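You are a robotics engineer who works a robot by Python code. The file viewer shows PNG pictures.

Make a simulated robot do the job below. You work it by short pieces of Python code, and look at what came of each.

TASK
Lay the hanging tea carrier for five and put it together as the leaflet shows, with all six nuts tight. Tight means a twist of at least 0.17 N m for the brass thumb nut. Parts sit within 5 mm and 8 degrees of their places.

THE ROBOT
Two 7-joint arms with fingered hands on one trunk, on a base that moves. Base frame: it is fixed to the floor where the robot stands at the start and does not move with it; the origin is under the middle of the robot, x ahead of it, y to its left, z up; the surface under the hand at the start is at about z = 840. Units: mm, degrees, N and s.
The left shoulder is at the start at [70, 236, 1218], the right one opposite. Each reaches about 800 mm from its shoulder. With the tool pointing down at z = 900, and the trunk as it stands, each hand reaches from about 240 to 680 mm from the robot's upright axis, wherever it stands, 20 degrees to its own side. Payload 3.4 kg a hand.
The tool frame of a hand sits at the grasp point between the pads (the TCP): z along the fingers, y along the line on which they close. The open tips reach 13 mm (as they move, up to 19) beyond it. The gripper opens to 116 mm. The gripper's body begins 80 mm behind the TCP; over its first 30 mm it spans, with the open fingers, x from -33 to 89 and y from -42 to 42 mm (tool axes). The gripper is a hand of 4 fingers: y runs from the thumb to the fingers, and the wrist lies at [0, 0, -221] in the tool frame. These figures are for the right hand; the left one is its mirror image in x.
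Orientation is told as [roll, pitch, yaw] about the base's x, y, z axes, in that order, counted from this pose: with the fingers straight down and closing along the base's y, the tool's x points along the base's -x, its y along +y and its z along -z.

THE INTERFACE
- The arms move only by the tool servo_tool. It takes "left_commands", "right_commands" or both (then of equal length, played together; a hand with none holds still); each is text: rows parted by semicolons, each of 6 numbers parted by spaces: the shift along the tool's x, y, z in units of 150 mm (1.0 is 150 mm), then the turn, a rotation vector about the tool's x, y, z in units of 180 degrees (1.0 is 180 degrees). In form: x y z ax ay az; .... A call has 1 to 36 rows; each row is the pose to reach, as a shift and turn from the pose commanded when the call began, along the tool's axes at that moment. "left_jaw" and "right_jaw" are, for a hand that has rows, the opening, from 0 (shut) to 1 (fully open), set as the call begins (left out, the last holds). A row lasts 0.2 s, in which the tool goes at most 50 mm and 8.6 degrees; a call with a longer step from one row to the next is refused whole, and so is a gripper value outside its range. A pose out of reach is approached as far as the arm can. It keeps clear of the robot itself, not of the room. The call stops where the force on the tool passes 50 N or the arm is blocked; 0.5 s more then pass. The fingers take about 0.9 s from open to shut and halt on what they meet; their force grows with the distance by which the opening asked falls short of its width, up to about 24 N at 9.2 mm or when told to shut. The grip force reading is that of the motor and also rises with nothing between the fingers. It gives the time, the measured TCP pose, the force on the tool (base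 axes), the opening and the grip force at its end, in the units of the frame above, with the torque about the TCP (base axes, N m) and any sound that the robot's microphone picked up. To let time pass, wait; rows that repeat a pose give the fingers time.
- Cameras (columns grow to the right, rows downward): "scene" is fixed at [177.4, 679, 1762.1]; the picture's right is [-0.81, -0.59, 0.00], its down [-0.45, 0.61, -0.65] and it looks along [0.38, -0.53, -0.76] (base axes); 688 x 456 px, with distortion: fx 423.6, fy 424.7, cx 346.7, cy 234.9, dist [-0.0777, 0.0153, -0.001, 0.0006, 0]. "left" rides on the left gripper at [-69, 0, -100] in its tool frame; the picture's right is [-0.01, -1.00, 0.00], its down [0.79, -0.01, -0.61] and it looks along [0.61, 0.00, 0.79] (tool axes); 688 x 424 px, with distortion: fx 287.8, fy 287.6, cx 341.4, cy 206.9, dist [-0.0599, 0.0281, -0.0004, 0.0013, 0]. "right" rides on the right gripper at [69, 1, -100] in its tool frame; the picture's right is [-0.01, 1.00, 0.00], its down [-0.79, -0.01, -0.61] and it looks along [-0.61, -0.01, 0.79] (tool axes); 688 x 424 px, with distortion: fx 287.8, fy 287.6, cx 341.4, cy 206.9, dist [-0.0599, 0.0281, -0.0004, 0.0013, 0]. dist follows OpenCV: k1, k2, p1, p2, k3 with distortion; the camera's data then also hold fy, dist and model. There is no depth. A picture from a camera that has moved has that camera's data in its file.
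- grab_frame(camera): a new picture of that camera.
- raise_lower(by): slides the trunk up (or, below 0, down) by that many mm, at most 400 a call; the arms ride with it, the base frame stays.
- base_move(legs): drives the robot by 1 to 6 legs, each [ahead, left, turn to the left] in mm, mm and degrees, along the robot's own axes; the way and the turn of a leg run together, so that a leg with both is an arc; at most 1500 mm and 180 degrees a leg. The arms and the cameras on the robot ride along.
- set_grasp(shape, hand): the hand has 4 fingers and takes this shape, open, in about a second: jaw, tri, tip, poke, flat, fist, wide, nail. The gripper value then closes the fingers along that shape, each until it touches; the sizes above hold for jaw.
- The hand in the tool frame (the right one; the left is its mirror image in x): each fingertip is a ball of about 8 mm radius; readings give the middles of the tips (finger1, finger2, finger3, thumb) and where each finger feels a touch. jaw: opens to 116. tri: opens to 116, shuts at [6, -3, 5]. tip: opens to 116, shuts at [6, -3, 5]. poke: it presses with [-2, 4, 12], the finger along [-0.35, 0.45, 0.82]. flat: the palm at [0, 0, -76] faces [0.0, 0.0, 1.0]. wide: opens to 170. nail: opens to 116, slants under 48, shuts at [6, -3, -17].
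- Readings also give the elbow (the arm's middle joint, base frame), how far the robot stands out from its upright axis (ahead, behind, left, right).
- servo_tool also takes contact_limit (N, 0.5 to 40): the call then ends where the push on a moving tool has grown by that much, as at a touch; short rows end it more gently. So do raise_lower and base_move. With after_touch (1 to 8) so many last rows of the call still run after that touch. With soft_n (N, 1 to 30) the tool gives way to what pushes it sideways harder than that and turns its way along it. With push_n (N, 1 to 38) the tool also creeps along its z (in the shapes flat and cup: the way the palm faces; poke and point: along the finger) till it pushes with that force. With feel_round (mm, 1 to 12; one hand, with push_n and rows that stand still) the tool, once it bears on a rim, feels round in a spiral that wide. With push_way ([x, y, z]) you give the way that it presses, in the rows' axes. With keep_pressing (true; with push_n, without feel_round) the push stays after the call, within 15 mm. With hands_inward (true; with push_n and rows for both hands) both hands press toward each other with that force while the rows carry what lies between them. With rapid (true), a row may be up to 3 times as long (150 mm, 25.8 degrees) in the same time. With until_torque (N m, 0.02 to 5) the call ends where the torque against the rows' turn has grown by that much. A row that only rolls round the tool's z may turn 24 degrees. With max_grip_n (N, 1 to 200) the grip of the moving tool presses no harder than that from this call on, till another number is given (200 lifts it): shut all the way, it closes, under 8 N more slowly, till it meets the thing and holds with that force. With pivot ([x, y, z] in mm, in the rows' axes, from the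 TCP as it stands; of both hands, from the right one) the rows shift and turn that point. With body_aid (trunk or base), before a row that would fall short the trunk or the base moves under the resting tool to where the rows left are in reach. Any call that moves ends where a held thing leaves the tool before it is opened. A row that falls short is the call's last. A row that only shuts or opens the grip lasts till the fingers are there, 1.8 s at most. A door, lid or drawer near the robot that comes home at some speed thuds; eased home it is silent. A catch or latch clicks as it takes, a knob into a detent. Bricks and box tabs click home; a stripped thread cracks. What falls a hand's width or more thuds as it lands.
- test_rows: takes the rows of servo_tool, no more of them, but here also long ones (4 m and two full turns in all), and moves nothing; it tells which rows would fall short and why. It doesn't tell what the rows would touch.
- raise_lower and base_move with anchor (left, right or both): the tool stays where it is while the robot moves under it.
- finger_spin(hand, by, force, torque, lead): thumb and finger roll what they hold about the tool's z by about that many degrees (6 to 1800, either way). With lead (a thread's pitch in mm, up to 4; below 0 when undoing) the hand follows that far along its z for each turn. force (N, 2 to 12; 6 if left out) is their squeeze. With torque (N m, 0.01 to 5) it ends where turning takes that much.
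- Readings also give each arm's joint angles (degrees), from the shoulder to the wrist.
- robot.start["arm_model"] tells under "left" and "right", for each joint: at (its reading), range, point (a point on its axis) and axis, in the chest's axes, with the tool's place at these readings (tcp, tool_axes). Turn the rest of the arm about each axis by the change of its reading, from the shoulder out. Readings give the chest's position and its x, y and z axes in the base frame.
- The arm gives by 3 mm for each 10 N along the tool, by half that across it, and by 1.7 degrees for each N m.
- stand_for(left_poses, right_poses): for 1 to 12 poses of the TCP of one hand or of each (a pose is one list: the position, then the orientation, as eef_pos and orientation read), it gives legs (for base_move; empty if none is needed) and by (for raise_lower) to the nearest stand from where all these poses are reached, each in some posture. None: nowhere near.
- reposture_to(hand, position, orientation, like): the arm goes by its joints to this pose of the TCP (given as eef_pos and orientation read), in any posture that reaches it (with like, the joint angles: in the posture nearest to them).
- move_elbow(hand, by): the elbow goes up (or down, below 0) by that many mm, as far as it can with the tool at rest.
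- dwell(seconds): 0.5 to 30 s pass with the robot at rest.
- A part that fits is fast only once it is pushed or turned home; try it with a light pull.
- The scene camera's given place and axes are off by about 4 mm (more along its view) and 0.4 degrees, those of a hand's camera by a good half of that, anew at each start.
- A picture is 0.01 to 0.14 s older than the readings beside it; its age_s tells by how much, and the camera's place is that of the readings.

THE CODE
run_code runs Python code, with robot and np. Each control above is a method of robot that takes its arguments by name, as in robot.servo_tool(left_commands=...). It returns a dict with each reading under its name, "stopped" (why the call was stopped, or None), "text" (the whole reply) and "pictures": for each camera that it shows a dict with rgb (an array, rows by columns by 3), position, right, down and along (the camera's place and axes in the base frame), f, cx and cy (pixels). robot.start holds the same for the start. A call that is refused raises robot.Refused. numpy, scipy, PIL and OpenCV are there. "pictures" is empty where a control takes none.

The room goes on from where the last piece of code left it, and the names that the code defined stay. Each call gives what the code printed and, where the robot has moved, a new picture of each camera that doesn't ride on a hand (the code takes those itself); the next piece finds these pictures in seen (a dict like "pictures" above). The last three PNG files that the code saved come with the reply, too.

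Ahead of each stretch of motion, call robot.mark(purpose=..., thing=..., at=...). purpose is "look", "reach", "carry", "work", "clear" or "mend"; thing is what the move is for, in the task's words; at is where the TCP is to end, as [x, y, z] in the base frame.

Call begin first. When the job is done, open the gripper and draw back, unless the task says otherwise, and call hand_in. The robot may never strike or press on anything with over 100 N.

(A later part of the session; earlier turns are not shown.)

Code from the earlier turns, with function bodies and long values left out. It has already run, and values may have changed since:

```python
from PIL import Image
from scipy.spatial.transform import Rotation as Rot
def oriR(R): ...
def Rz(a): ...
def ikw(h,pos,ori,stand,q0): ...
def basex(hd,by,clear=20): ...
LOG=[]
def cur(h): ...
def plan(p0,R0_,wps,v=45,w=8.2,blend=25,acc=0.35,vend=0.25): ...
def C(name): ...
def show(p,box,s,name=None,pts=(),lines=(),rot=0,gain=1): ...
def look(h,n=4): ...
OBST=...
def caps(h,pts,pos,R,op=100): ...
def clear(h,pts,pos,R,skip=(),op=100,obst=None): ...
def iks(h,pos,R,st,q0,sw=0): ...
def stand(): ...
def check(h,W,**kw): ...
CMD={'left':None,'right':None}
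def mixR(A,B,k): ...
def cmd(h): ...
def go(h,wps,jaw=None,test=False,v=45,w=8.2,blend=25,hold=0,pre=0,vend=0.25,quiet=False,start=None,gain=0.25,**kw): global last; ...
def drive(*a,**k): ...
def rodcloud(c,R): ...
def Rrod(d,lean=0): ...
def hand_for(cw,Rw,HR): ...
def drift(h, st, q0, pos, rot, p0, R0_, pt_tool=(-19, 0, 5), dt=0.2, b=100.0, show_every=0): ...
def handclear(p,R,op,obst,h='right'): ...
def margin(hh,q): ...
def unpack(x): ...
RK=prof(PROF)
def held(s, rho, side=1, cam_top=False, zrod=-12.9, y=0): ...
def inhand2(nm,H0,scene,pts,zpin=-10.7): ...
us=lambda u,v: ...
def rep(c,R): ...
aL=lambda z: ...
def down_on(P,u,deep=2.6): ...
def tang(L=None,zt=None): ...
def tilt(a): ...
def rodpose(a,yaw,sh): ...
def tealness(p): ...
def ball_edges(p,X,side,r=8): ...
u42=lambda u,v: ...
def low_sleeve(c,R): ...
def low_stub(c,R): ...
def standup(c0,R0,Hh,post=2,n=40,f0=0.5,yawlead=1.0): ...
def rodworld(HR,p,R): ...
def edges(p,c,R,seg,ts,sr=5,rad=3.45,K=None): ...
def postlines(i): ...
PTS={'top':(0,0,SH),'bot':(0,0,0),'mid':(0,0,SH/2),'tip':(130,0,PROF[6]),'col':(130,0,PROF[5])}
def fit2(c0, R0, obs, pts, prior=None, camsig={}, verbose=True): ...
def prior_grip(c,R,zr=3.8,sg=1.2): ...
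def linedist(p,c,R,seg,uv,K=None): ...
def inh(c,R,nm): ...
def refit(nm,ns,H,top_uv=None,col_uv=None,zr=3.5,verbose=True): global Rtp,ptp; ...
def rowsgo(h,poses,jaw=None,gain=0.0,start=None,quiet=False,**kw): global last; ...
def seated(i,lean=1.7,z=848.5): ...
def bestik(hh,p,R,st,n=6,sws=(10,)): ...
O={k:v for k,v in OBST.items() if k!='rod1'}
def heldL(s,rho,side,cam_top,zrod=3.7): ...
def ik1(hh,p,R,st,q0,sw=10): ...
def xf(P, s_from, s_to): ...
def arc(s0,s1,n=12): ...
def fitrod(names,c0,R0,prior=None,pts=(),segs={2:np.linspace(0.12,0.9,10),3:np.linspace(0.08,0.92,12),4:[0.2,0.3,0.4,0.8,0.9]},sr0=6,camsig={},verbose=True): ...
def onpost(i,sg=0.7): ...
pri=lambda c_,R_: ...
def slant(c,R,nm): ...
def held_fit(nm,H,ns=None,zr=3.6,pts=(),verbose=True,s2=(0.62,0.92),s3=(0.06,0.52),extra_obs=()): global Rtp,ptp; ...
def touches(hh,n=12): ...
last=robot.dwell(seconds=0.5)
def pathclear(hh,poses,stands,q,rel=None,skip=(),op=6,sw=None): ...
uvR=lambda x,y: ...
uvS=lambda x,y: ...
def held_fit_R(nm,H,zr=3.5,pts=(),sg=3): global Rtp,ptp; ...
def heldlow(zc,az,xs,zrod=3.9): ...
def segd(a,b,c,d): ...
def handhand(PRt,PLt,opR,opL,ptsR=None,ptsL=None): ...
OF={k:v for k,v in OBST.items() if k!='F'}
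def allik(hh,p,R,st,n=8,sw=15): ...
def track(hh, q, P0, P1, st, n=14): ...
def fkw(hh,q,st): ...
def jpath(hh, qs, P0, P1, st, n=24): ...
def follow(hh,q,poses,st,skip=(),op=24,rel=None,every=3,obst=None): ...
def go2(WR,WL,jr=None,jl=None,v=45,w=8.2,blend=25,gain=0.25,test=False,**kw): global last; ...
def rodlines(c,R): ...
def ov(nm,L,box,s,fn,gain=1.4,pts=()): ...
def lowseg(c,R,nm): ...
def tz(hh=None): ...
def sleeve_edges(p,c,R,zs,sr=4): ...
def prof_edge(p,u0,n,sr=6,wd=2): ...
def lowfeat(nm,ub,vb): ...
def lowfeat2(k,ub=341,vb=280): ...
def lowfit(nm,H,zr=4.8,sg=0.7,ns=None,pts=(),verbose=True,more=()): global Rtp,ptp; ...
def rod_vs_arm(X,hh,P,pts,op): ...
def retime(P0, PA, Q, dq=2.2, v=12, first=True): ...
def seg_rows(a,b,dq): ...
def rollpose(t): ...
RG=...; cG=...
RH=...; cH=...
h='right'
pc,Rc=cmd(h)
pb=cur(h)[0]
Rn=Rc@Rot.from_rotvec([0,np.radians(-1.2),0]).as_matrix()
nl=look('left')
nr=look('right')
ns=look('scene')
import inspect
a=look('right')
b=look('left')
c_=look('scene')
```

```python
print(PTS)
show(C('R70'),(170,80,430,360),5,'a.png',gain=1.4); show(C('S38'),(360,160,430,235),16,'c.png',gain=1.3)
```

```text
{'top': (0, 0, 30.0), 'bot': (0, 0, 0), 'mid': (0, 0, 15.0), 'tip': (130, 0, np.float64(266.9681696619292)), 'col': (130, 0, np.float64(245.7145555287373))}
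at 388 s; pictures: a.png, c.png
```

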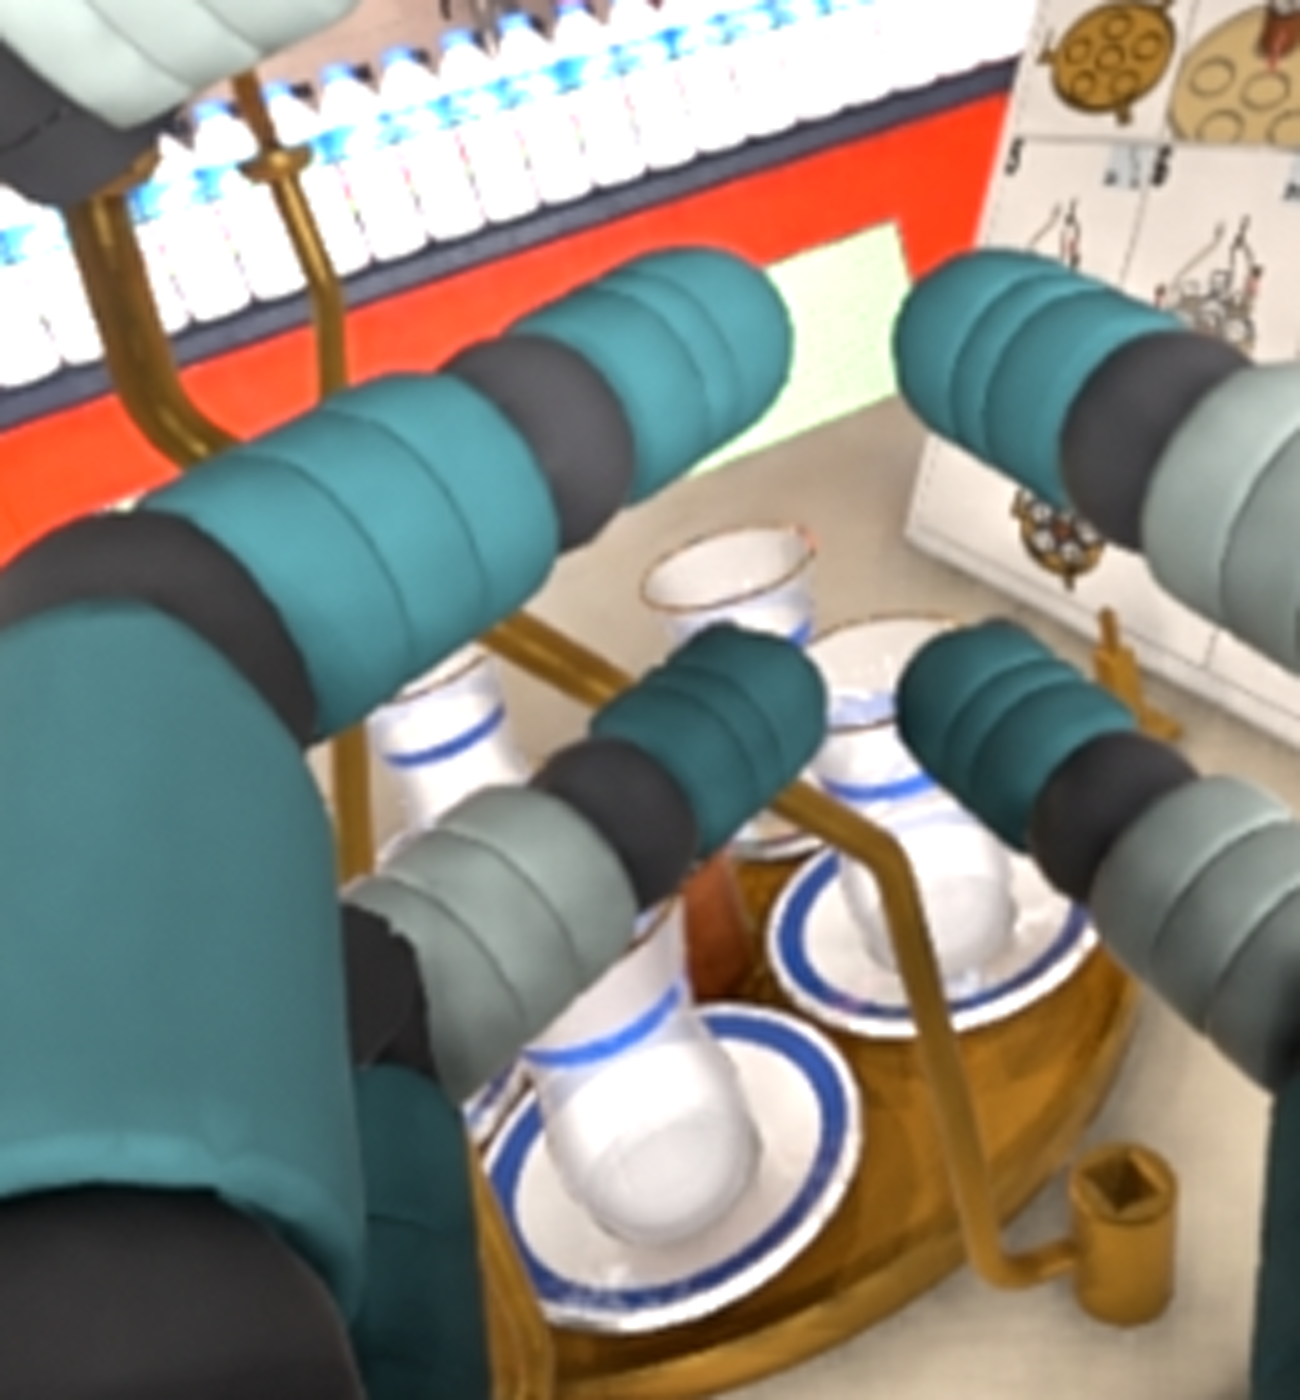

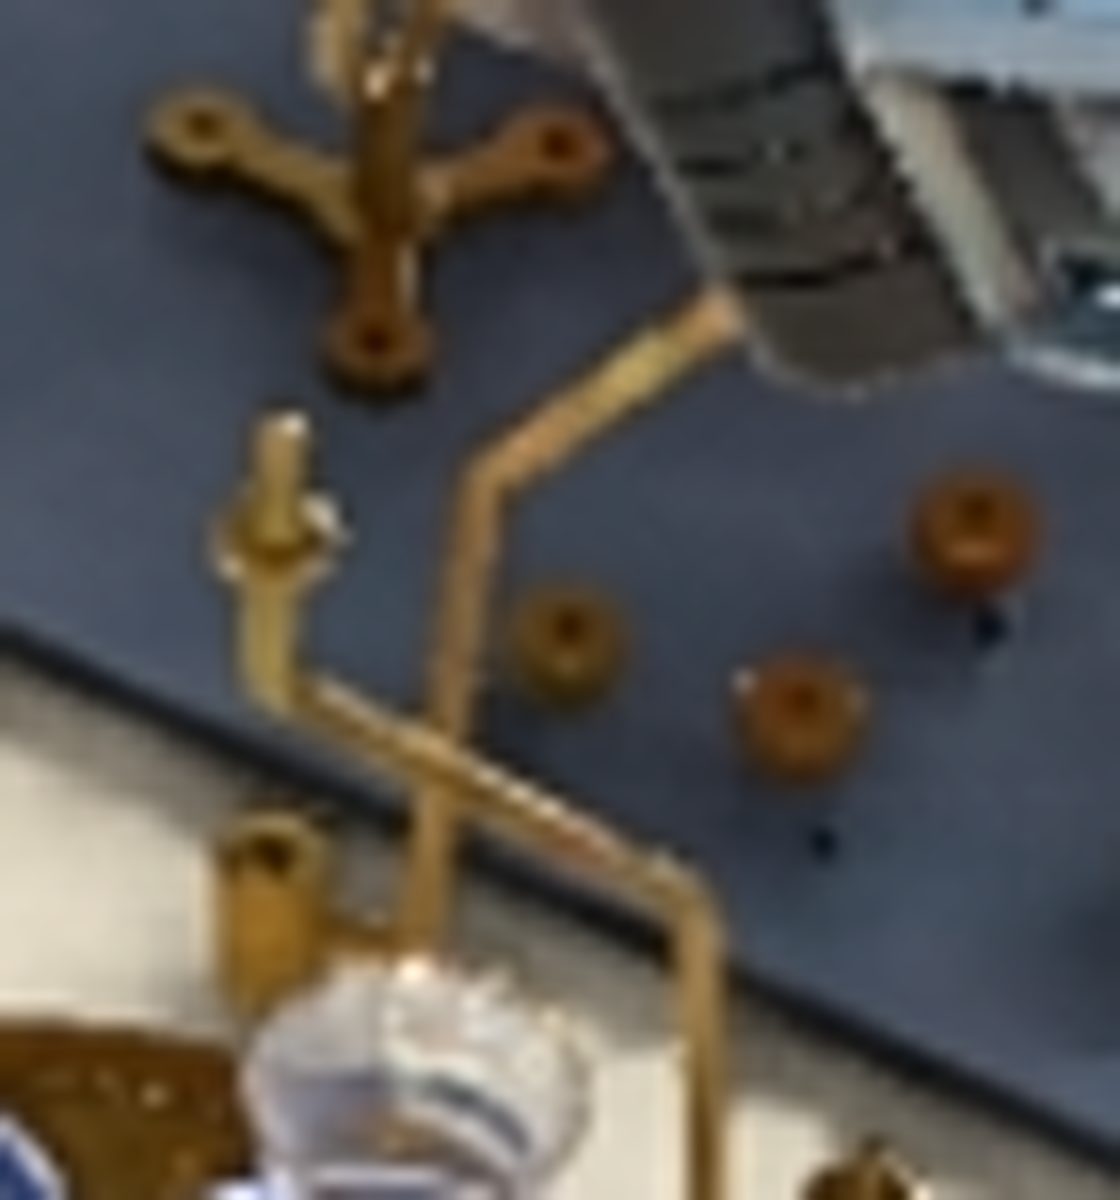

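```python
fa=lambda x,y:np.array([170+(x+.5)/5-.5,80+(y+.5)/5-.5]); fc=lambda x,y:np.array([360+(x+.5)/16-.5,160+(y+.5)/16-.5])
obs=[('R70',2,fa(915,950),.5),('R70',2,fa(975,1220),.5),('R70',3,fa(840,825),.5),('R70',3,fa(560,660),.5),('R70',3,fa(200,445),.6),('R70',4,fa(105,240),.6),('R70',4,fa(135,360),.6),
     ('S38',2,fc(478,520),.2),('S38',2,fc(428,900),.2),('S38',3,fc(540,440),.2),('S38',3,fc(700,325),.2)]
pts=[('R70','top',fa(1122,1185),.5),('S38','top',fc(270,850),.25)]
cF,RF=fit2(np.array([590,-50,842.]),Rrod(200),obs,pts)
print('tip',cF+RF@RK[5],'col',cF+RF@PTS['col'],'bend',cF+RF@RK[4],'knee',cF+RF@RK[3])
for it in range(2):
    o2=[]
    for nm,seg,ts,sr in (('R70',2,np.linspace(.15,.9,6),3),('R70',3,[.08,.15,.42,.47,.52],3),('R70',4,[.15,.25,.35],3),('S38',2,[.3,.6,.7,.8,.9],1.5),('S38',3,[.1,.2,.3,.4,.5],1.5)):
        for s_,t,e0,e1,ra,sc in edges(C(nm),cF,RF,seg,ts,sr):
            if it==1: print(nm,s_,round(t,2),round(ra,2),round(sc))
            if .8<ra<1.25: o2.append((nm,s_,(e0+e1)/2,.3 if nm[0]=='R' else .15))
    cF,RF=fit2(cF,RF,o2,pts)
print('tip',cF+RF@RK[5],'col',cF+RF@PTS['col'],'bend',cF+RF@RK[4],'knee',cF+RF@RK[3])
ov('R70',rodlines(cF,RF),(170,80,430,360),5,'a.png')
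pl,Rl=cur('left'); pr,Rr=cur('right')
tipF=cF+RF@RK[5]; print('tip in left',Rl.T@(tipF-pl),'col',Rl.T@(cF+RF@PTS['col']-pl))
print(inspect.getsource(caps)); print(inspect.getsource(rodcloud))
O={'F':rodcloud(cF,RF)}
print(handclear(pl,Rl,0,O,'left'),handclear(pr,Rr,12,O,'right'))
```

```text
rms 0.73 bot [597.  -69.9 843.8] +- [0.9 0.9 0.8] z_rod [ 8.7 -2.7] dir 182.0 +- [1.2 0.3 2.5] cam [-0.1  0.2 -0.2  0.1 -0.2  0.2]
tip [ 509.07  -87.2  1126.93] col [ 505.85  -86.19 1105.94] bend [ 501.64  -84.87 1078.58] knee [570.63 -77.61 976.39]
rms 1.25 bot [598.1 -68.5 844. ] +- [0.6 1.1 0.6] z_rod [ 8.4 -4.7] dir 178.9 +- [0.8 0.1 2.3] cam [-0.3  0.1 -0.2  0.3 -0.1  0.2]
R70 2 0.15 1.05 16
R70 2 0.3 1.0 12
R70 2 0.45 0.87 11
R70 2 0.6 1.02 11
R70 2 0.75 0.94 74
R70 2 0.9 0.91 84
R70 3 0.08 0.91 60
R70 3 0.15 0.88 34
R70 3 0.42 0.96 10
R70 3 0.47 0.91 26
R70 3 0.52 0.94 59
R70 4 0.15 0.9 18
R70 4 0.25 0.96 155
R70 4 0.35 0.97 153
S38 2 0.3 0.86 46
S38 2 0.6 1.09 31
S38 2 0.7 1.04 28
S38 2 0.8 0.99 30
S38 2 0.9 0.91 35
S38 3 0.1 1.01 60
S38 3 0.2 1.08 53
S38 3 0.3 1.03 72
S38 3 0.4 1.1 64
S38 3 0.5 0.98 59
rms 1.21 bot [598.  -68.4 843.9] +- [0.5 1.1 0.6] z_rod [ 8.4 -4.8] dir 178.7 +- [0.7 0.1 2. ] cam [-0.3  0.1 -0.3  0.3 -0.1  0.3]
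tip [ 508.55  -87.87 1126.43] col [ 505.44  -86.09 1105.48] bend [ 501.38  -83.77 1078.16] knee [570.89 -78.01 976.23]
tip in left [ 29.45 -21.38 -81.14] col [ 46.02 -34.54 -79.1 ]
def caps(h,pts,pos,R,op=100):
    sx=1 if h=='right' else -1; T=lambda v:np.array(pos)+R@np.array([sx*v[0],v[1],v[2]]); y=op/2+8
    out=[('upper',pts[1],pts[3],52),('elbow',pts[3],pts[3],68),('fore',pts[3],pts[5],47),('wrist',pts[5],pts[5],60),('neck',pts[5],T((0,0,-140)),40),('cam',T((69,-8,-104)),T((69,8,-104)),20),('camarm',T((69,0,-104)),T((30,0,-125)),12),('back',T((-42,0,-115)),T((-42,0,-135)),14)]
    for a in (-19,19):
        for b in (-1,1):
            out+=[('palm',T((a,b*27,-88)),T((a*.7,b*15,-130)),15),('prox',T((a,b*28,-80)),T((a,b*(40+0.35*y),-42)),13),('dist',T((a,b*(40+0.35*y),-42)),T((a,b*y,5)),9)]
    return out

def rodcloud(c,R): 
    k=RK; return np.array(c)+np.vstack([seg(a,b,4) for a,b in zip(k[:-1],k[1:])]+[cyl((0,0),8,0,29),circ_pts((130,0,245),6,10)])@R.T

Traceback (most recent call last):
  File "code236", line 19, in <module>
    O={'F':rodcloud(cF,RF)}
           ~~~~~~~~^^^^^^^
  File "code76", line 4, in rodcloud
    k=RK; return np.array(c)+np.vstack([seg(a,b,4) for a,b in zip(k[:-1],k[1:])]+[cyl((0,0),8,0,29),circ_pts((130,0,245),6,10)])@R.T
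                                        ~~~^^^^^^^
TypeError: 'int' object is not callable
at 388 s; pictures: a.png
```

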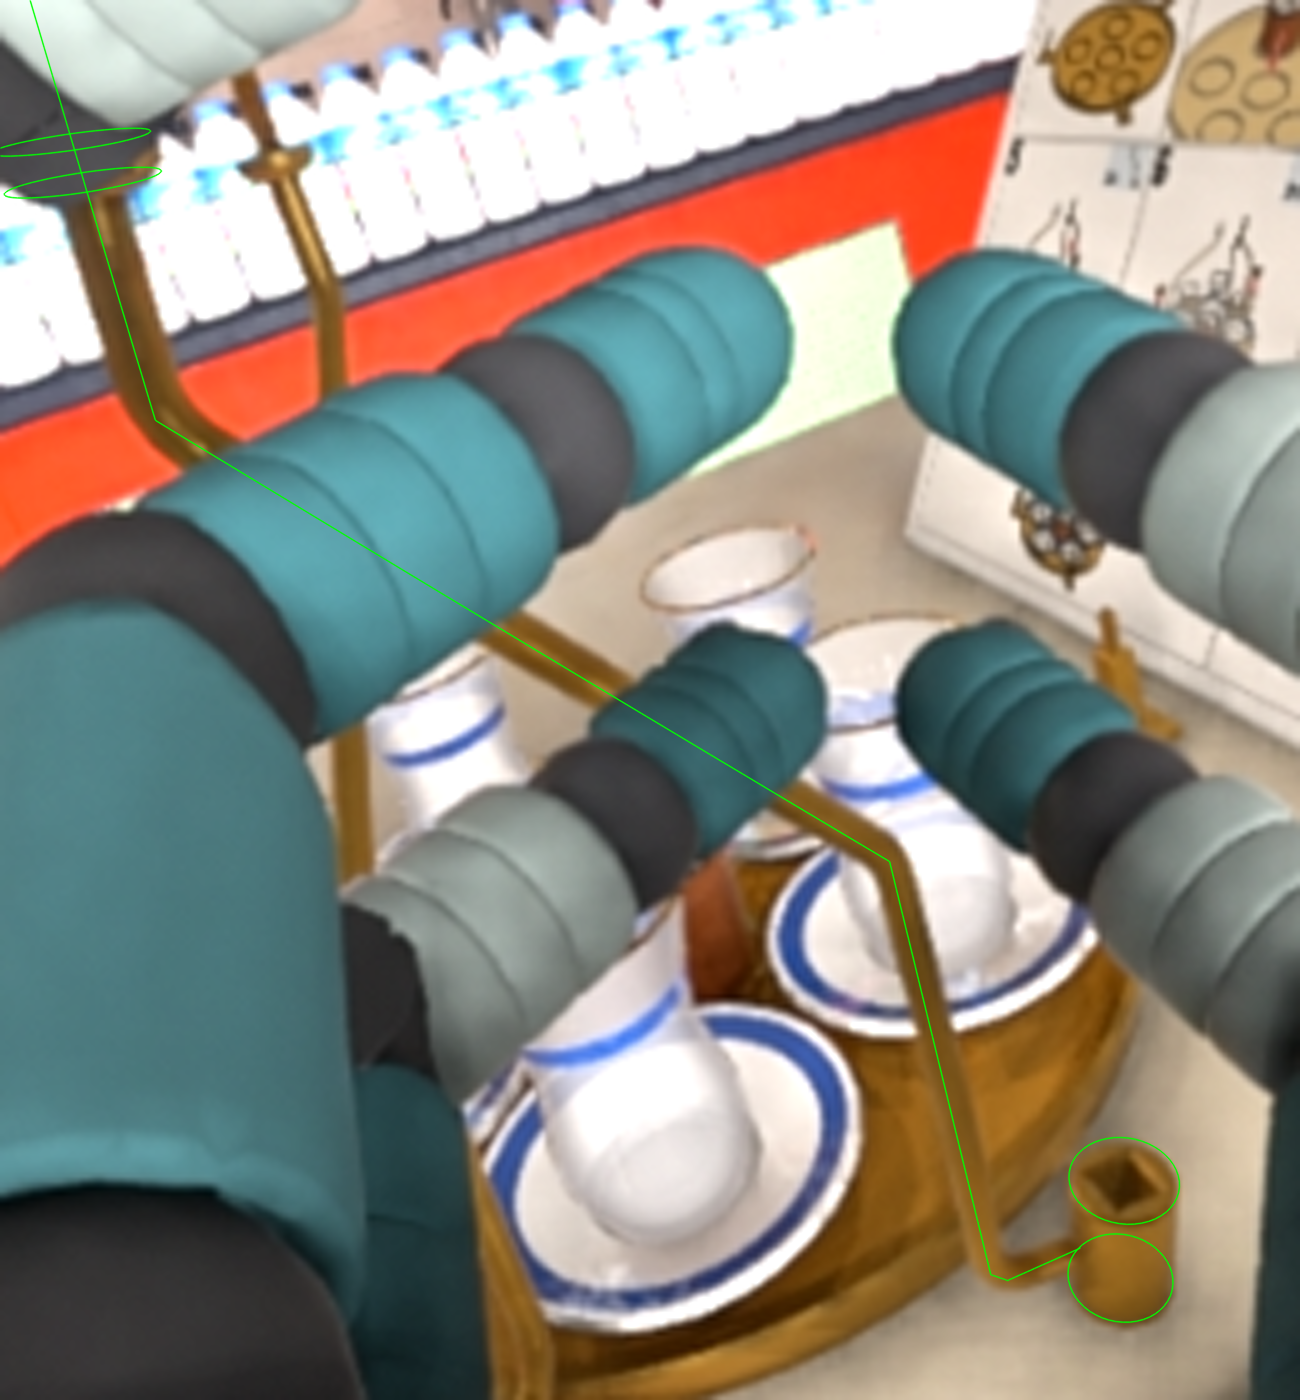

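```python
def seg(a,b,st=10):
    a,b=np.array(a,float),np.array(b,float); return np.linspace(a,b,int(np.linalg.norm(b-a)/st)+2)
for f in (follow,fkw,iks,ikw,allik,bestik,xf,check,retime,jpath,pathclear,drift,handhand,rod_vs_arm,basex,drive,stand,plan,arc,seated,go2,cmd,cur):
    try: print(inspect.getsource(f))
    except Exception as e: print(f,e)
print(list(OBST),list(OF))
```

```text
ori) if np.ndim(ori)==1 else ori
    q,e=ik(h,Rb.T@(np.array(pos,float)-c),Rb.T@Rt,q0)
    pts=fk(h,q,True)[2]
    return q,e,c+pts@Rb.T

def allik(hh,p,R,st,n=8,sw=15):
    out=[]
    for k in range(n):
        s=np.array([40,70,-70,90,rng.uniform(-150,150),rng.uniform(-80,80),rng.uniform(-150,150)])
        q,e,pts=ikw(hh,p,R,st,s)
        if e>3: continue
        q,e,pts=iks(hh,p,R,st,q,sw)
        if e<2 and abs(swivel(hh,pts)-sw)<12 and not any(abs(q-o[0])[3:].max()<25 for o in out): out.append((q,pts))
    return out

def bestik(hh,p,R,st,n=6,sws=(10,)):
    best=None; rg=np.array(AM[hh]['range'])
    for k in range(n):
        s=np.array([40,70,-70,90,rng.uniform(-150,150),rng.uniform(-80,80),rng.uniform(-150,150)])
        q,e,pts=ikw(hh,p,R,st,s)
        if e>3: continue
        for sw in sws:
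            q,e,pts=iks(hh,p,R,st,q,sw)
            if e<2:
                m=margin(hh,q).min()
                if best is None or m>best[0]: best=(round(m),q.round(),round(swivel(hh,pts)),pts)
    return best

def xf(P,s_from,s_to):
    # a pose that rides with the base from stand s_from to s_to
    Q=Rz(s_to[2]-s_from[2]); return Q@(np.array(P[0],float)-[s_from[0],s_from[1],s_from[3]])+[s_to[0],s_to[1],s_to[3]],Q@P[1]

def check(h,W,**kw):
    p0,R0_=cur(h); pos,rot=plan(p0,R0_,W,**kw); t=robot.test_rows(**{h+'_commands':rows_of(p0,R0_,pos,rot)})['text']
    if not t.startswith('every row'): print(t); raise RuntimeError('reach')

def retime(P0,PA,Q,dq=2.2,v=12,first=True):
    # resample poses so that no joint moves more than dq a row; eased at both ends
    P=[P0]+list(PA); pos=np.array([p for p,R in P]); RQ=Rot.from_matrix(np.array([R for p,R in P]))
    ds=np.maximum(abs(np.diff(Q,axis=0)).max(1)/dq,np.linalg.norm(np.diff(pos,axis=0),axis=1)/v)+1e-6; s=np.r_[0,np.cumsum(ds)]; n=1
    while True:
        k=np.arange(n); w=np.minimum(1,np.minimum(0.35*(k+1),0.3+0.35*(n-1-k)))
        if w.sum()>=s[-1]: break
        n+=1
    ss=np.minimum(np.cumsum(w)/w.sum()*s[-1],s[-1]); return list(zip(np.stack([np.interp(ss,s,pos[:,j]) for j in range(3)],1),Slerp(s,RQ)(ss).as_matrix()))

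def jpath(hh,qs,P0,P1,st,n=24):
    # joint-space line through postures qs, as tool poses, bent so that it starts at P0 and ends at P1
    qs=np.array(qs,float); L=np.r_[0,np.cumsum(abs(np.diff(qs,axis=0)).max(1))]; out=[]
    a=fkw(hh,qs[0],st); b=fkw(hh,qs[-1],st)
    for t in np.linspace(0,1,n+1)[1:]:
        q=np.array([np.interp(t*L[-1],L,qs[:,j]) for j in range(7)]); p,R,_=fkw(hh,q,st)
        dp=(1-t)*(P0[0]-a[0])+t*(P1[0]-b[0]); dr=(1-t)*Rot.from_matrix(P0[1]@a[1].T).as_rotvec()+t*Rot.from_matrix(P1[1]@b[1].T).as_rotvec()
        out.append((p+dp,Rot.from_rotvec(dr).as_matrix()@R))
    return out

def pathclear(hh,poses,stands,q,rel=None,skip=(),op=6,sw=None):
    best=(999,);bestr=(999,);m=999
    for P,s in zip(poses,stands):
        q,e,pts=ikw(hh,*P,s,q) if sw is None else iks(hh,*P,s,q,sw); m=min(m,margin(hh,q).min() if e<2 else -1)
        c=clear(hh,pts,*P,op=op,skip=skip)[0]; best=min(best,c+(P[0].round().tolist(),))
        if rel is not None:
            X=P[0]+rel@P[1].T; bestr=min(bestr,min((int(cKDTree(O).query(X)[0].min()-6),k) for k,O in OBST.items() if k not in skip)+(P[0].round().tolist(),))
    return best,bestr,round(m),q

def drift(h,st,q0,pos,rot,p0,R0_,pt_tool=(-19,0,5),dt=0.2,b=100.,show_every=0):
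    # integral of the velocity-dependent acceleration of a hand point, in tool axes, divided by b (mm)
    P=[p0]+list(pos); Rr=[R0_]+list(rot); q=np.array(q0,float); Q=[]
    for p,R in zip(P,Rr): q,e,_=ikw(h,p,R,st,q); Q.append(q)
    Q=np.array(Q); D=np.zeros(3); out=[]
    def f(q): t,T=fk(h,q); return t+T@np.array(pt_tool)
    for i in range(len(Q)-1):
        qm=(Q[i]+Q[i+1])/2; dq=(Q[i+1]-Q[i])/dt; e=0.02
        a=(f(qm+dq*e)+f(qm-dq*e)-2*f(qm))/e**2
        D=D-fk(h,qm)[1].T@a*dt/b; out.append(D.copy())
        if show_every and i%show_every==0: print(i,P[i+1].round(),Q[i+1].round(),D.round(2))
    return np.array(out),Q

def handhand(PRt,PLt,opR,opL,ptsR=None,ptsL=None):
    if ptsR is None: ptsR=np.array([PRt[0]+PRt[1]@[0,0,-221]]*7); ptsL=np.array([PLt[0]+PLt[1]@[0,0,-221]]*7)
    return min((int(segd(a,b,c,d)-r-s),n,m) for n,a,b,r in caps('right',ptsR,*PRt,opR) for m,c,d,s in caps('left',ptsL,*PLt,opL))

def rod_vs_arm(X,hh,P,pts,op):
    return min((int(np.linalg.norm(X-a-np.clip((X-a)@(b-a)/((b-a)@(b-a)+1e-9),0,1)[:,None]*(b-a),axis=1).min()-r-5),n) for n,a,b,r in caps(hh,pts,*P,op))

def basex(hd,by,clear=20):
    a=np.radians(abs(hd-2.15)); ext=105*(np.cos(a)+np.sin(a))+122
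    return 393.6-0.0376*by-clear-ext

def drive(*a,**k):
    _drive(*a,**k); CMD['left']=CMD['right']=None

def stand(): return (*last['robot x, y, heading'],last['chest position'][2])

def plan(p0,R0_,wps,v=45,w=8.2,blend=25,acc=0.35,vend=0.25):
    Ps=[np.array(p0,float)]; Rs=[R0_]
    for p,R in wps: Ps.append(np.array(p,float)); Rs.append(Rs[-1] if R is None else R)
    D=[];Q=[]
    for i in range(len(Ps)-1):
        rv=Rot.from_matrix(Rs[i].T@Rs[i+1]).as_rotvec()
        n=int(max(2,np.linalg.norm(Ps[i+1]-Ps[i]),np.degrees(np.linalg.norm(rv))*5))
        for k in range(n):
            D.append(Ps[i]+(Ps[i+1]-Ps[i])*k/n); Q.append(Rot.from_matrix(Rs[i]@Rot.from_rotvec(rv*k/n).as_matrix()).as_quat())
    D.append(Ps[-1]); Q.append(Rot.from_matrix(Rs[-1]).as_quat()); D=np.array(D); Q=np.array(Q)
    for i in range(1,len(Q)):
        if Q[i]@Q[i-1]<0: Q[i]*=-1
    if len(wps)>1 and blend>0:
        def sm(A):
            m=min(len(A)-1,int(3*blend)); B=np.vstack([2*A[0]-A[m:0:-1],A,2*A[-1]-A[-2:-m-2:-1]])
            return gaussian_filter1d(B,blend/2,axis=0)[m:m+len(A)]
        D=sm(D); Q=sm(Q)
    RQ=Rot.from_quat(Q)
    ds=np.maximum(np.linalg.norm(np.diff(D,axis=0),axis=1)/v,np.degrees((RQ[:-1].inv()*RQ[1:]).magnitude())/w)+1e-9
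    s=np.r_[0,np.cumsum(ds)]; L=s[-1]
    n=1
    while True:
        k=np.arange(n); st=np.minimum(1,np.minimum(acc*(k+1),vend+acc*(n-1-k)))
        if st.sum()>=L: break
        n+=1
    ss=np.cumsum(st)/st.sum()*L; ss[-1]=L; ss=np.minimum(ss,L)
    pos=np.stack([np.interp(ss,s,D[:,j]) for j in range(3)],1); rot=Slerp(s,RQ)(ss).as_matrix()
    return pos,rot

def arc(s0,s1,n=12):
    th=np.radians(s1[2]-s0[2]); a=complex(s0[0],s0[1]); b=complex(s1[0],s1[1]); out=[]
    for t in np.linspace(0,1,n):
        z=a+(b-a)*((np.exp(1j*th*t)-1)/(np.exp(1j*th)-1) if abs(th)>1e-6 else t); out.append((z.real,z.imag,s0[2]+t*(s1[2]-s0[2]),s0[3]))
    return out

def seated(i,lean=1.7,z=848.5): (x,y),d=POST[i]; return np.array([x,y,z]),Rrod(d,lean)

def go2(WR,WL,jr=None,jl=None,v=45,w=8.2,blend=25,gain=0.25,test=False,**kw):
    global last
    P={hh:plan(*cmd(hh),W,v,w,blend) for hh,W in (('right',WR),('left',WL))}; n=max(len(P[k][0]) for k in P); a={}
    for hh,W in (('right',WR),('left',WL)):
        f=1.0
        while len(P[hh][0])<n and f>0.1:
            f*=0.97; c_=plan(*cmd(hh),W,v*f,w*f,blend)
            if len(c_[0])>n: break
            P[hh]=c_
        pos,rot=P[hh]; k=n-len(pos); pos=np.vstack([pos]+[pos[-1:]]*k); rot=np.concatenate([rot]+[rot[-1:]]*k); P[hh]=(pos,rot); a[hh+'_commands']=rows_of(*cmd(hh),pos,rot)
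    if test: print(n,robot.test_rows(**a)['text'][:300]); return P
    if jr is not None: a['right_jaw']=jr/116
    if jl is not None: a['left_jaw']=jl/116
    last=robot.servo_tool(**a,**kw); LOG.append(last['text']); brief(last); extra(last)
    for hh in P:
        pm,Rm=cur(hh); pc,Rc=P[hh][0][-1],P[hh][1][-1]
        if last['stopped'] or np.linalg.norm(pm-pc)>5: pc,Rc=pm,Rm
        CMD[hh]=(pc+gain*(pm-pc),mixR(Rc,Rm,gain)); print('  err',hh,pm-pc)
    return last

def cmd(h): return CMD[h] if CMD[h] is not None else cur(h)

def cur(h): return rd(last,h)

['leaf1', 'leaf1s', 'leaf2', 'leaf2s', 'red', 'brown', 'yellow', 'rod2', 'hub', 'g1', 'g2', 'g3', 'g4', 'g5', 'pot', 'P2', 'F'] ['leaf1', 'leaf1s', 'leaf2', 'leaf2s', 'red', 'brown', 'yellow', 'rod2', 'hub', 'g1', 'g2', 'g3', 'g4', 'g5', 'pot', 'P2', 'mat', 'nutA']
at 388 s; pictures: none, as the robot has not moved
```

```python
OBST['F']=rodcloud(cF,RF); st=stand(); print(st)
qR=np.array(last['right_joint angles']); qL=np.array(last['left_joint angles'])
pl,Rl=cur('left'); pr,Rr=cur('right')
print(handclear(pl,Rl,0,{'F':OBST['F']},'left'),handclear(pr,Rr,12,{'F':OBST['F']},'right'))
for ct in (True,False):
  for s_ in (35,45):
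    H=held(s_,0,-1,ct,4.0); P=hand_for(cF,RF,H); P0=hand_for(*seated(0,0,849.5),H)
    q,e,pts=ikw('right',*P,st,qR); q2,e2,pts2=ikw('right',*P0,st,q)
    print(ct,s_,P[0].round(),oriR(P[1]),q.round(),round(e,1),clear('right',pts,*P,op=30,skip=('F',)),handhand(P,(pl,Rl),30,0))
    print('    post0',P0[0].round(),q2.round(),round(e2,1),clear('right',pts2,*P0,op=24,skip=('F',)))
```

```text
(104.6, -296.6, 35.0, 1320.1)
[(-1, 'F', 'palm')] [(47, 'F', 'dist')]
True 35 [ 551.  -84. 1005.] [98.11 55.62  4.74] [  69.   45. -130.   93. -101.  -56. -134.] 0.1 [(18, 'red', 'wrist'), (66, 'g1', 'dist'), (69, 'P2', 'dist')] (44, 'cam', 'dist')
    post0 [ 651.   97. 1002.] [  61.   -2. -135.   11. -112.  -55.  -89.] 2.4 [(12, 'g2', 'prox'), (41, 'g4', 'dist'), (55, 'hub', 'wrist')]
True 45 [ 545.  -84. 1013.] [98.11 55.62  4.74] [  70.   46. -130.   96. -100.  -55. -136.] 0.1 [(24, 'red', 'wrist'), (70, 'P2', 'dist'), (71, 'g1', 'dist')] (39, 'cam', 'dist')
    post0 [ 644.   96. 1010.] [  67.    4. -132.   27. -109.  -52.  -97.] 0.3 [(22, 'g2', 'prox'), (45, 'g4', 'dist'), (60, 'hub', 'wrist')]
False 35 [ 551.  -84. 1005.] [ -98.11  -55.62 -175.26] [  66.   47. -125.   93. -104.  -54.   46.] 0.0 [(18, 'red', 'wrist'), (66, 'g1', 'dist'), (66, 'hub', 'cam')] (68, 'prox', 'dist')
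    post0 [ 651.   97. 1002.] [  61.   -1. -131.   11. -116.  -55.   92.] 2.3 [(12, 'g2', 'prox'), (41, 'g4', 'dist'), (56, 'hub', 'wrist')]
False 45 [ 545.  -84. 1013.] [ -98.11  -55.62 -175.26] [  67.   48. -124.   96. -104.  -53.   45.] 0.0 [(24, 'red', 'wrist'), (70, 'P2', 'dist'), (71, 'g1', 'dist')] (59, 'prox', 'dist')
    post0 [ 644.   96. 1010.] [  66.    5. -128.   27. -113.  -52.   83.] 0.2 [(22, 'g2', 'prox'), (45, 'g4', 'dist'), (60, 'hub', 'wrist')]
at 388 s; pictures: none, as the robot has not moved
```

```python
def swingpath(H,a0=182.9,a1=302.9,n=12,z=897,out=15):
    cen=np.array([548.3,95.9]); P=[]
    for t in np.linspace(0,1,n+1):
        a=a0+(a1-a0)*t; r=172+out*np.sin(np.pi*t)**.5 if 0<t<1 else 172
        c=np.r_[cen-r*np.array([np.cos(np.radians(a)),np.sin(np.radians(a))]),z]; P.append(hand_for(c,Rrod(a,0),H))
    return P
res=[]
import time; t0=time.time()
for ct in (True,False):
    H=heldL(42,0,1,ct,4.0); P=swingpath(H)
    for hd in (-50,-30,-10,10):
        for by in (-150,-50,50,150,250):
            for dx in (0,-100):
              for cz in (1300,1420):
                s_=(basex(hd,by)+dx,by,hd,cz)
                if np.linalg.norm(P[0][0]+P[0][1]@[0,0,-221]-(np.array([s_[0],s_[1],cz-100])+Rz(hd)@[70,236,0]))>650: continue
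                b=bestik('left',*P[6],s_,n=3)
                if b is None: continue
                m=99;Qs=[]
                for rng_ in (range(6,-1,-1),range(6,13)):
                    q=b[1]
                    for i in rng_:
                        q,e,pts=ikw('left',*P[i],s_,q); m=min(m,margin('left',q).min() if e<2 else -1)
                    Qs.append(q.round())
                if m>0: res.append((round(m),ct,np.round(s_).tolist(),Qs))
print(time.time()-t0)
for r in sorted(res,key=lambda r:-r[0])[:15]: print(r)
print(P[0][0],P[0][1][:,2],P[-1][0],P[-1][1][:,2])
```

```text
62.66025638580322
(18, True, [129.0, -50.0, -10.0, 1420.0], [array([ 34.,  43., -62.,  41., -12.,  85.,  99.]), array([-44.,  -4., -15., 107.,  61.,  61., -15.])])
(14, True, [-1.0, 150.0, -50.0, 1420.0], [array([  5.,  59., -39.,  45.,  13.,  75.,  91.]), array([-24.,  -5.,  -6.,  98.,  82.,  89., -28.])])
(14, True, [29.0, -50.0, -10.0, 1300.0], [array([ 55.,  38., -64.,  27., -16.,  91., 115.]), array([-18.,  26., -31., 125., 102.,  82., -49.])])
(10, True, [139.0, -150.0, 10.0, 1300.0], [array([ 60.,  27., -72.,  25., -19., 100., 114.]), array([-25.,  41., -36., 133., 103.,  73., -41.])])
(7, True, [101.0, 150.0, -30.0, 1300.0], [array([ 12.,  71., -43.,  95.,   7.,  44.,  98.]), array([-32., -13., -35., 115.,  63.,  87., -46.])])
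(7, True, [125.0, 50.0, -10.0, 1420.0], [array([ 50.,  40., -97.,  52.,  15.,  70.,  89.]), array([ -6.,  19., -65.,  96.,  97., 108., -29.])])
(6, True, [135.0, -50.0, 10.0, 1300.0], [array([  72.,   30., -111.,   50.,   15.,   78.,  104.]), array([ 21.,  37., -86., 126., 113., 109., -43.])])
(5, True, [105.0, 50.0, -30.0, 1420.0], [array([  6.,  60., -43.,  65.,   2.,  69.,  91.]), array([-43., -18., -11., 104.,  58.,  72., -15.])])
(5, True, [125.0, 50.0, -10.0, 1300.0], [array([ 48.,  58., -77.,  83.,   0.,  55., 106.]), array([ -5.,  23., -65., 121.,  92., 110., -52.])])
(1, False, [25.0, 50.0, -10.0, 1300.0], [array([  70.,   36., -108.,   42., -159.,  -75.,  104.]), array([  20.,   28.,  -70.,  113.,  -63., -114.,  -46.])])
(1, False, [135.0, -50.0, 10.0, 1300.0], [array([  73.,   30., -114.,   50., -163.,  -79.,  103.]), array([  24.,   37.,  -89.,  126.,  -65., -111.,  -42.])])
(0, True, [95.0, 250.0, -50.0, 1300.0], [array([-19.,  91., -29., 105.,  53.,  49.,  62.]), array([-13.,  -3., -35., 109.,  75., 115., -54.])])
(0, True, [-5.0, 250.0, -50.0, 1420.0], [array([ 25.,  56., -65.,  47.,  25.,  65.,  86.]), array([  2.,  10., -35.,  81., 105., 115., -29.])])
(0, True, [109.0, -50.0, -30.0, 1420.0], [array([ -5.,  57., -23.,  52., -10.,  86.,  96.]), array([-53., -22.,   5., 112.,  53.,  56.,  -2.])])
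(0, True, [101.0, 150.0, -30.0, 1420.0], [array([ 37.,  57., -86.,  69.,  27.,  59.,  77.]), array([ -8.,   8., -52.,  89.,  94., 115., -29.])])
[ 645.25  104.82 1055.09] [ 0.05 -1.    0.  ] [ 492.11  175.4  1055.09] [0.84 0.54 0.  ]
at 388 s; pictures: none, as the robot has not moved
```

```python
import re,ast
def field(t,k):
    m=re.search(r'^'+re.escape(k)+r': (.*)$',t,re.M)
    if not m: return None
    try: return ast.literal_eval(m.group(1))
    except Exception: return m.group(1)
print(len(LOG))
for i,t in list(enumerate(LOG))[-105:]:
    s=f"{i} t{field(t,'time')} base{field(t,'robot x, y, heading')}"
    for hh in ('right','left'):
        T_=field(t,hh+'_touch')
        if T_ and not isinstance(T_,str):
            A=[x for x in T_ if x is not None]
            s+=f" | {hh[0]} p{np.round(field(t,hh+'_eef_pos')).astype(int).tolist()} q{np.round(field(t,hh+'_joint angles')).astype(int).tolist()} w{field(t,hh+'_grip_width')} g{field(t,hh+'_finger_force')} z-{[x[2] for x in A if x[0]<0]} z+{[x[2] for x in A if x[0]>0]}"
    if 'stopped' in t: s+=' STOP'+t[t.find('stopped')+7:][:40]
    if '|' in s or 'STOP' in s: print(s)
```

```text
150
48 t124.1 base[81.3, 263.5, -57.5] | l p[667, 454, 914] q[71, 132, -99, 110, 95, -63, -132] w28.5 g6.5 z-[3.7, 3.0] z+[3.5, 3.0]
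49 t128.3 base[81.3, 263.5, -57.5] | l p[523, 13, 945] q[69, 58, -74, 111, 79, -92, -42] w28.5 g8.9 z-[2.7, 2.6] z+[4.1, 2.7]
50 t130.5 base[81.3, 263.5, -57.5] | l p[527, 13, 923] q[66, 58, -75, 110, 76, -89, -43] w28.6 g8.6 z-[2.7, 3.2] z+[3.5, 3.6] STOP in row 8 (left hand): the force on the 
51 t131.9 base[81.3, 263.5, -57.5] | l p[524, 13, 922] q[66, 58, -75, 110, 76, -89, -42] w27.9 g8.7 z-[3.0, 2.9] z+[3.4, 3.1] STOP in row 5 (left hand): the force on the 
55 t140.4 base[81.3, 263.5, -57.5] | l p[741, 369, 914] q[65, 112, -88, 96, 98, -68, -130] w31.7 g6.2 z-[2.9, 3.7] z+[2.6, 3.6]
56 t144.0 base[81.3, 263.5, -57.5] | l p[619, 49, 946] q[69, 67, -73, 101, 82, -90, -70] w31.1 g9.0 z-[3.1, 3.4] z+[3.3, 2.6]
57 t146.1 base[81.3, 263.5, -57.5] | l p[620, 49, 923] q[67, 67, -74, 100, 80, -87, -70] w31.0 g9.1 z-[3.1, 2.9] z+[3.5, 2.3] STOP in row 8 (left hand): the force on the 
61 t154.8 base[81.3, 263.5, -57.5] | l p[770, 463, 913] q[69, 115, -95, 82, 103, -67, -144] w30.0 g6.1 z-[2.0, 3.7] z+[3.1, 2.6]
62 t159.3 base[81.3, 263.5, -57.5] | l p[459, 92, 945] q[60, 70, -70, 135, 77, -92, -25] w27.8 g8.5 z-[2.8, 2.7] z+[2.7, 3.1]
63 t161.5 base[81.3, 263.5, -57.5] | l p[459, 92, 920] q[59, 69, -73, 133, 74, -88, -25] w27.7 g8.7 z-[3.2, 2.9] z+[3.0, 2.6] STOP in row 8 (left hand): the force on the 
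67 t171.5 base[81.3, 263.5, -57.5] | l p[888, 469, 914] q[61, 95, -88, 49, 106, -61, -159] w32.8 g8.6 z-[3.8, 1.7] z+[3.4, 1.9]
68 t175.7 base[81.3, 263.5, -57.5] | l p[614, 151, 945] q[54, 85, -63, 123, 73, -90, -58] w31.9 g9.1 z-[3.7, 1.6] z+[4.4, 2.0]
69 t177.7 base[81.3, 263.5, -57.5] | l p[615, 151, 925] q[52, 85, -64, 122, 71, -87, -58] w32.1 g9.0 z-[2.5, 2.3] z+[4.1, 1.9] STOP in row 7 (left hand): the force on the 
70 t179.8 base[81.3, 263.5, -57.5] | l p[614, 150, 922] q[51, 88, -64, 122, 74, -81, -60] w32.1 g9.2 z-[3.5, 2.5] z+[2.7, 1.8] STOP in row 8 (left hand): the force on the 
74 t188.5 base[81.3, 263.5, -57.5] | l p[888, 388, 915] q[54, 90, -73, 50, 103, -67, -159] w31.4 g8.5 z-[3.6, 2.7] z+[3.8, 2.5]
75 t193.6 base[81.3, 263.5, -57.5] | l p[517, 173, 944] q[40, 89, -53, 137, 81, -87, 31] w31.9 g9.0 z-[3.1, 1.7] z+[3.4, 2.5]
76 t195.7 base[81.3, 263.5, -57.5] | l p[517, 176, 921] q[38, 88, -55, 137, 76, -86, 32] w32.2 g9.1 z-[2.3, 2.6] z+[3.3, 1.7] STOP in row 8 (left hand): the force on the 
90 t245.5 base[117.5, -281.4, 66.6] STOP in row 9 (right hand): the force on the
91 t246.5 base[117.5, -281.4, 66.6] | r p[494, -142, 867] q[53, 77, -101, 122, -122, 56, 18] w3.2 g24.7 z-[6.3, 5.8] z+[6.9, 6.2]
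92 t248.0 base[117.5, -281.4, 66.6] STOP in row 5 (right hand): the held thing l
96 t256.9 base[117.5, -281.4, 66.6] STOP in row 5 (right hand): the force on the
97 t258.3 base[117.5, -281.4, 66.6] | r p[497, -140, 842] q[49, 73, -101, 120, -131, 56, 26] w2.8 g6.0 z-[-16.4, -16.2] z+[-15.7, -16.3]
98 t258.7 base[117.5, -281.4, 66.6] | r p[497, -141, 841] q[49, 73, -101, 120, -131, 56, 26] w3.4 g11.1 z-[-17.5, -16.3] z+[-16.0, -15.7]
99 t260.7 base[117.5, -281.4, 66.6] | r p[497, -140, 856] q[52, 73, -99, 118, -119, 60, 18] w1.3 g11.3 z-[-10.8, -10.0] z+[-11.8, -11.0]
100 t262.6 base[117.5, -281.4, 66.6] STOP in row 5 (right hand): the held thing l
105 t274.4 base[117.5, -281.4, 66.6] | r p[616, -83, 860] q[58, 72, -96, 99, -108, 56, -39] w3.5 g9.7 z-[4.9, 4.7] z+[4.5, 4.9]
107 t278.0 base[117.5, -281.4, 66.6] | r p[615, -83, 856] q[58, 72, -96, 98, -108, 56, -39] w4.2 g10.3 z-[4.3, 3.3] z+[4.2, 3.9]
108 t280.8 base[117.5, -281.4, 66.6] | r p[611, -96, 867] q[59, 71, -96, 97, -102, 63, -53] w4.1 g10.4 z-[3.4, 3.8] z+[4.2, 4.4]
109 t281.9 base[117.5, -281.4, 66.6] | r p[612, -95, 863] q[59, 71, -96, 97, -103, 62, -53] w4.1 g10.5 z-[3.2, 4.0] z+[3.4, 4.1]
113 t288.4 base[117.5, -281.4, 66.6] | r p[543, -167, 874] q[50, 86, -100, 127, -134, 54, 6] w2.9 g15.1 z-[4.0, 3.3] z+[3.9, 3.9]
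114 t294.6 base[117.5, -281.4, 66.6] | r p[551, -40, 972] q[57, 82, -84, 103, -62, 55, 6] w3.0 g15.4 z-[3.0, 4.2] z+[3.3, 4.4]
115 t301.7 base[117.5, -281.4, 66.6] | r p[505, 2, 1056] q[53, 95, -89, 121, -6, 24, 11] w2.9 g15.0 z-[3.4, 2.4] z+[4.2, 3.7]
116 t303.0 base[117.5, -281.4, 66.6] | r p[504, 3, 1050] q[50, 95, -84, 121, -20, 22, 28] w2.9 g14.8 z-[3.2, 3.7] z+[4.1, 4.3]
117 t306.5 base[117.5, -281.4, 66.6] | r p[505, 5, 1028] q[49, 92, -86, 118, -16, 22, 21] w2.9 g15.2 z-[2.4, 1.3] z+[3.8, 4.0]
118 t309.6 base[117.5, -281.4, 66.6] | r p[505, 2, 1005] q[47, 89, -88, 115, -10, 22, 13] w3.2 g15.0 z-[1.9, 2.2] z+[3.8, 3.6] STOP in row 13 (right hand): the force on th
124 t328.9 base[101.3, -4.3, -40.0] | l p[791, -136, 1044] q[65, 52, -118, 50, 58, 68, 81] w4.3 g16.0 z-[5.0, 4.9] z+[4.5, 4.4]
126 t332.4 base[101.3, -4.3, -40.0] | l p[793, -137, 1046] q[65, 52, -118, 49, 58, 68, 81] w4.6 g15.7 z-[3.5, 4.0] z+[4.1, 4.4]
127 t334.9 base[101.3, -4.3, -40.0] | l p[791, -137, 1086] q[72, 59, -117, 61, 54, 62, 81] w4.6 g15.5 z-[3.4, 3.4] z+[3.0, 4.1]
128 t340.4 base[101.3, -4.4, -40.0] STOP in row 26 (left hand): the held thing l
133 t353.9 base[104.6, -296.6, 35.0] | r p[654, -196, 900] q[56, 41, -97, 100, 14, -82, -71] w1.3 g18.4 z-[3.1, 3.8] z+[2.8, 2.6]
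135 t356.2 base[104.6, -296.6, 35.0] | r p[653, -195, 900] q[56, 41, -97, 100, 14, -82, -71] w4.1 g15.8 z-[5.3, 5.8] z+[5.5, 3.7]
138 t358.9 base[104.6, -296.6, 35.0] | r p[654, -197, 897] q[55, 40, -96, 99, 15, -83, -70] w6.3 g7.1 z-[2.2, 2.2] z+[3.5, 2.6]
140 t361.0 base[104.6, -296.6, 35.0] | r p[654, -198, 899] q[56, 41, -97, 100, 15, -83, -72] w3.5 g7.3 z-[4.6, 4.5] z+[4.4, 4.2]
141 t363.7 base[104.6, -296.6, 35.0] | r p[650, -197, 931] q[59, 43, -96, 106, 18, -86, -72] w4.1 g14.9 z-[5.4, 4.4] z+[4.8, 4.9]
142 t370.0 base[104.6, -296.6, 35.0] | r p[643, -181, 1008] q[63, 48, -115, 116, -27, -90, -74] w3.1 g14.9 z-[5.3, 5.3] z+[4.7, 4.8]
143 t377.4 base[104.6, -296.6, 35.0] | r p[616, -157, 1059] q[62, 56, -122, 110, -74, -77, -87] w3.1 g15.1 z-[5.3, 5.8] z+[4.8, 6.2]
144 t380.6 base[104.6, -296.6, 35.0] | r p[586, -155, 1059] q[62, 58, -123, 114, -78, -73, -103] w3.0 g14.8 z-[5.8, 6.0] z+[6.3, 5.3]
145 t382.5 base[104.6, -296.6, 35.0] | r p[552, -151, 1060] q[62, 59, -125, 117, -81, -70, -119] w3.0 g15.5 z-[6.4, 5.7] z+[6.2, 6.4]
146 t384.6 base[104.6, -296.6, 35.0] | r p[552, -152, 1059] q[62, 59, -125, 117, -81, -70, -119] w3.0 g15.0 z-[6.2, 6.4] z+[5.7, 6.4]
147 t386.0 base[104.6, -296.6, 35.0] | r p[552, -152, 1059] q[62, 59, -125, 117, -81, -70, -119] w3.0 g14.4 z-[5.1, 6.0] z+[6.0, 6.0]
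148 t387.3 base[104.6, -296.6, 35.0] | l p[544, -168, 1143] q[100, 14, -126, 85, 33, 41, 113] w1.9 g7.3 z-[0.9, 0.8] z+[1.0, 0.9]
149 t388.4 base[104.6, -296.6, 35.0] STOP in row 1 (left hand): the held thing le
at 388 s; pictures: none, as the robot has not moved
```

```python
h='right'; CMD['left']=CMD['right']=None
HR=held(42,0,-1,True,4.1); PG=hand_for(cF,RF,HR); Ppre=(PG[0]-24*PG[1][:,2],PG[1])
pos,rot=plan(*cur('right'),[Ppre],v=20,w=5)
Q,PT_=follow('right',qR,list(zip(pos,rot)),st,op=30,every=2)
print([handhand((p,R),(pl,Rl),30,0) for p,R in zip(pos,rot)])
check('right',[Ppre],v=20,w=5)
```

```text
0 [ 552. -150. 1059.] [  63.   58. -125.  117.  -81.  -70. -120.] e 0 sw 18 (41, 'F', 'dist') 
2 [ 551. -143. 1051.] [  63.   57. -126.  113.  -85.  -68. -122.] e 0 sw 21 (36, 'F', 'dist') 
4 [ 550. -135. 1041.] [  65.   55. -127.  109.  -90.  -66. -125.] e 0 sw 25 (31, 'F', 'dist') 
6 [ 549. -127. 1032.] [  66.   53. -129.  105.  -94.  -64. -128.] e 0 sw 27 (27, 'F', 'dist') 
8 [ 548. -119. 1022.] [  68.   52. -130.  101.  -98.  -61. -131.] e 0 sw 29 (22, 'F', 'dist') 
10 [ 547. -111. 1013.] [  70.   50. -131.   98. -102.  -59. -134.] e 0 sw 31 (19, 'red', 'wrist') 
12 [ 546. -108. 1009.] [  70.   49. -132.   97. -103.  -57. -135.] e 0 sw 32 (14, 'red', 'wrist') 
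[(18, 'dist', 'dist'), (23, 'dist', 'dist'), (28, 'dist', 'prox'), (33, 'dist', 'prox'), (39, 'dist', 'prox'), (45, 'dist', 'prox'), (52, 'dist', 'prox'), (55, 'cam', 'dist'), (55, 'cam', 'dist'), (55, 'cam', 'dist'), (55, 'cam', 'dist'), (55, 'cam', 'dist'), (56, 'cam', 'dist')]
at 388 s; pictures: scene
```

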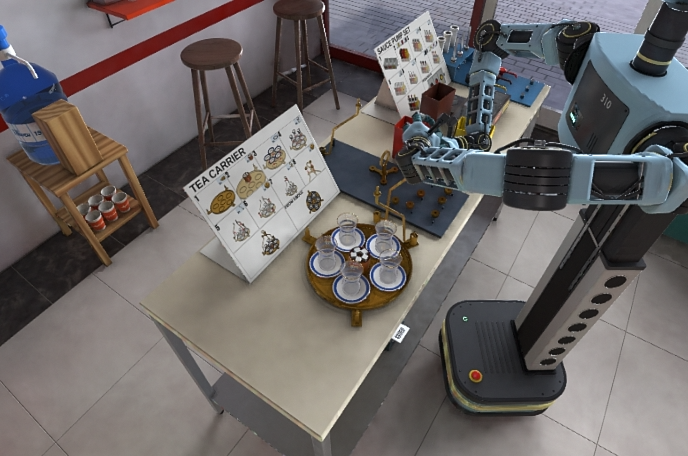

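```python
HR=held(42,4,-1,True,4.1); PG=hand_for(cF,RF,HR); Ppre=(PG[0]-22*PG[1][:,2],PG[1])
pos,rot=plan(*cur('right'),[Ppre],v=20,w=5)
Q,PT_=follow('right',qR,list(zip(pos,rot)),st,op=30,every=20)
robot.mark(purpose='mend',thing='carrier arm standing on the table',at=PG[0].round().tolist())
go('right',[Ppre],jaw=28,v=25,w=6)
print(cur('left')[0]-pl, last['left_ft_force'], last['chest position'])
a=look('right'); s_=look('scene'); print(a,s_)
c1,R1=fitrod([a,s_,'R70'],cF,RF,sr0=4)
slant(c1,R1,a); slant(cF,RF,a)
ov(a,rodlines(c1,R1),(0,0,688,424),2,'a.png')
```

```text
0 [ 552. -150. 1059.] [  63.   58. -125.  117.  -82.  -70. -120.] e 0 sw 18 (41, 'F', 'dist') 
12 [ 548. -106. 1010.] [  73.   50. -133.   97. -107.  -54. -130.] e 0 sw 33 (4, 'red', 'wrist') 
t 390.9 stopped None base [104.6, -296.6, 35.0] chest z 1320.4
right [546.0, -106.5, 1009.3] [94.8, 55.7, 5.2] F [0.1, -0.4, -1.2] T [0.0, -0.05, -0.02] w 27.9 g 0.0 q [68.1, 53.3, -125.6, 96.7, -112.0, -51.6, -128.6]
  err [-1.86 -0.46 -0.53]
[0.1 0.  0. ] [-0.8, 0.4, -0.4] [104.1, -292.6, 1320.4]
R71 S39
rms 0.75 bot [598.5 -70.4 843.7] +- [0.5 1.6 0.5] z_rod [ 8.1 -4.4] dir 176.8 +- [0.9 0.1 2.9] cam [-0.5 -0.1 -0.1  0.4 -0.   0.2  0.   0.1 -0.1]
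{'R71': 17, 'S39': 17, 'R70': 14} tip [ 507.9  -84.  1126.1] collar [ 504.9  -82.4 1105.2]
slant in tool [array([-19. ,   0.8,  27.4]), array([19. ,  0.6, 28.6])] s 42.5
slant in tool [array([-19. ,   1.1,  26.6]), array([19. ,  1. , 26.7])] s 42.4
at 391 s; pictures: scene, a.png
```

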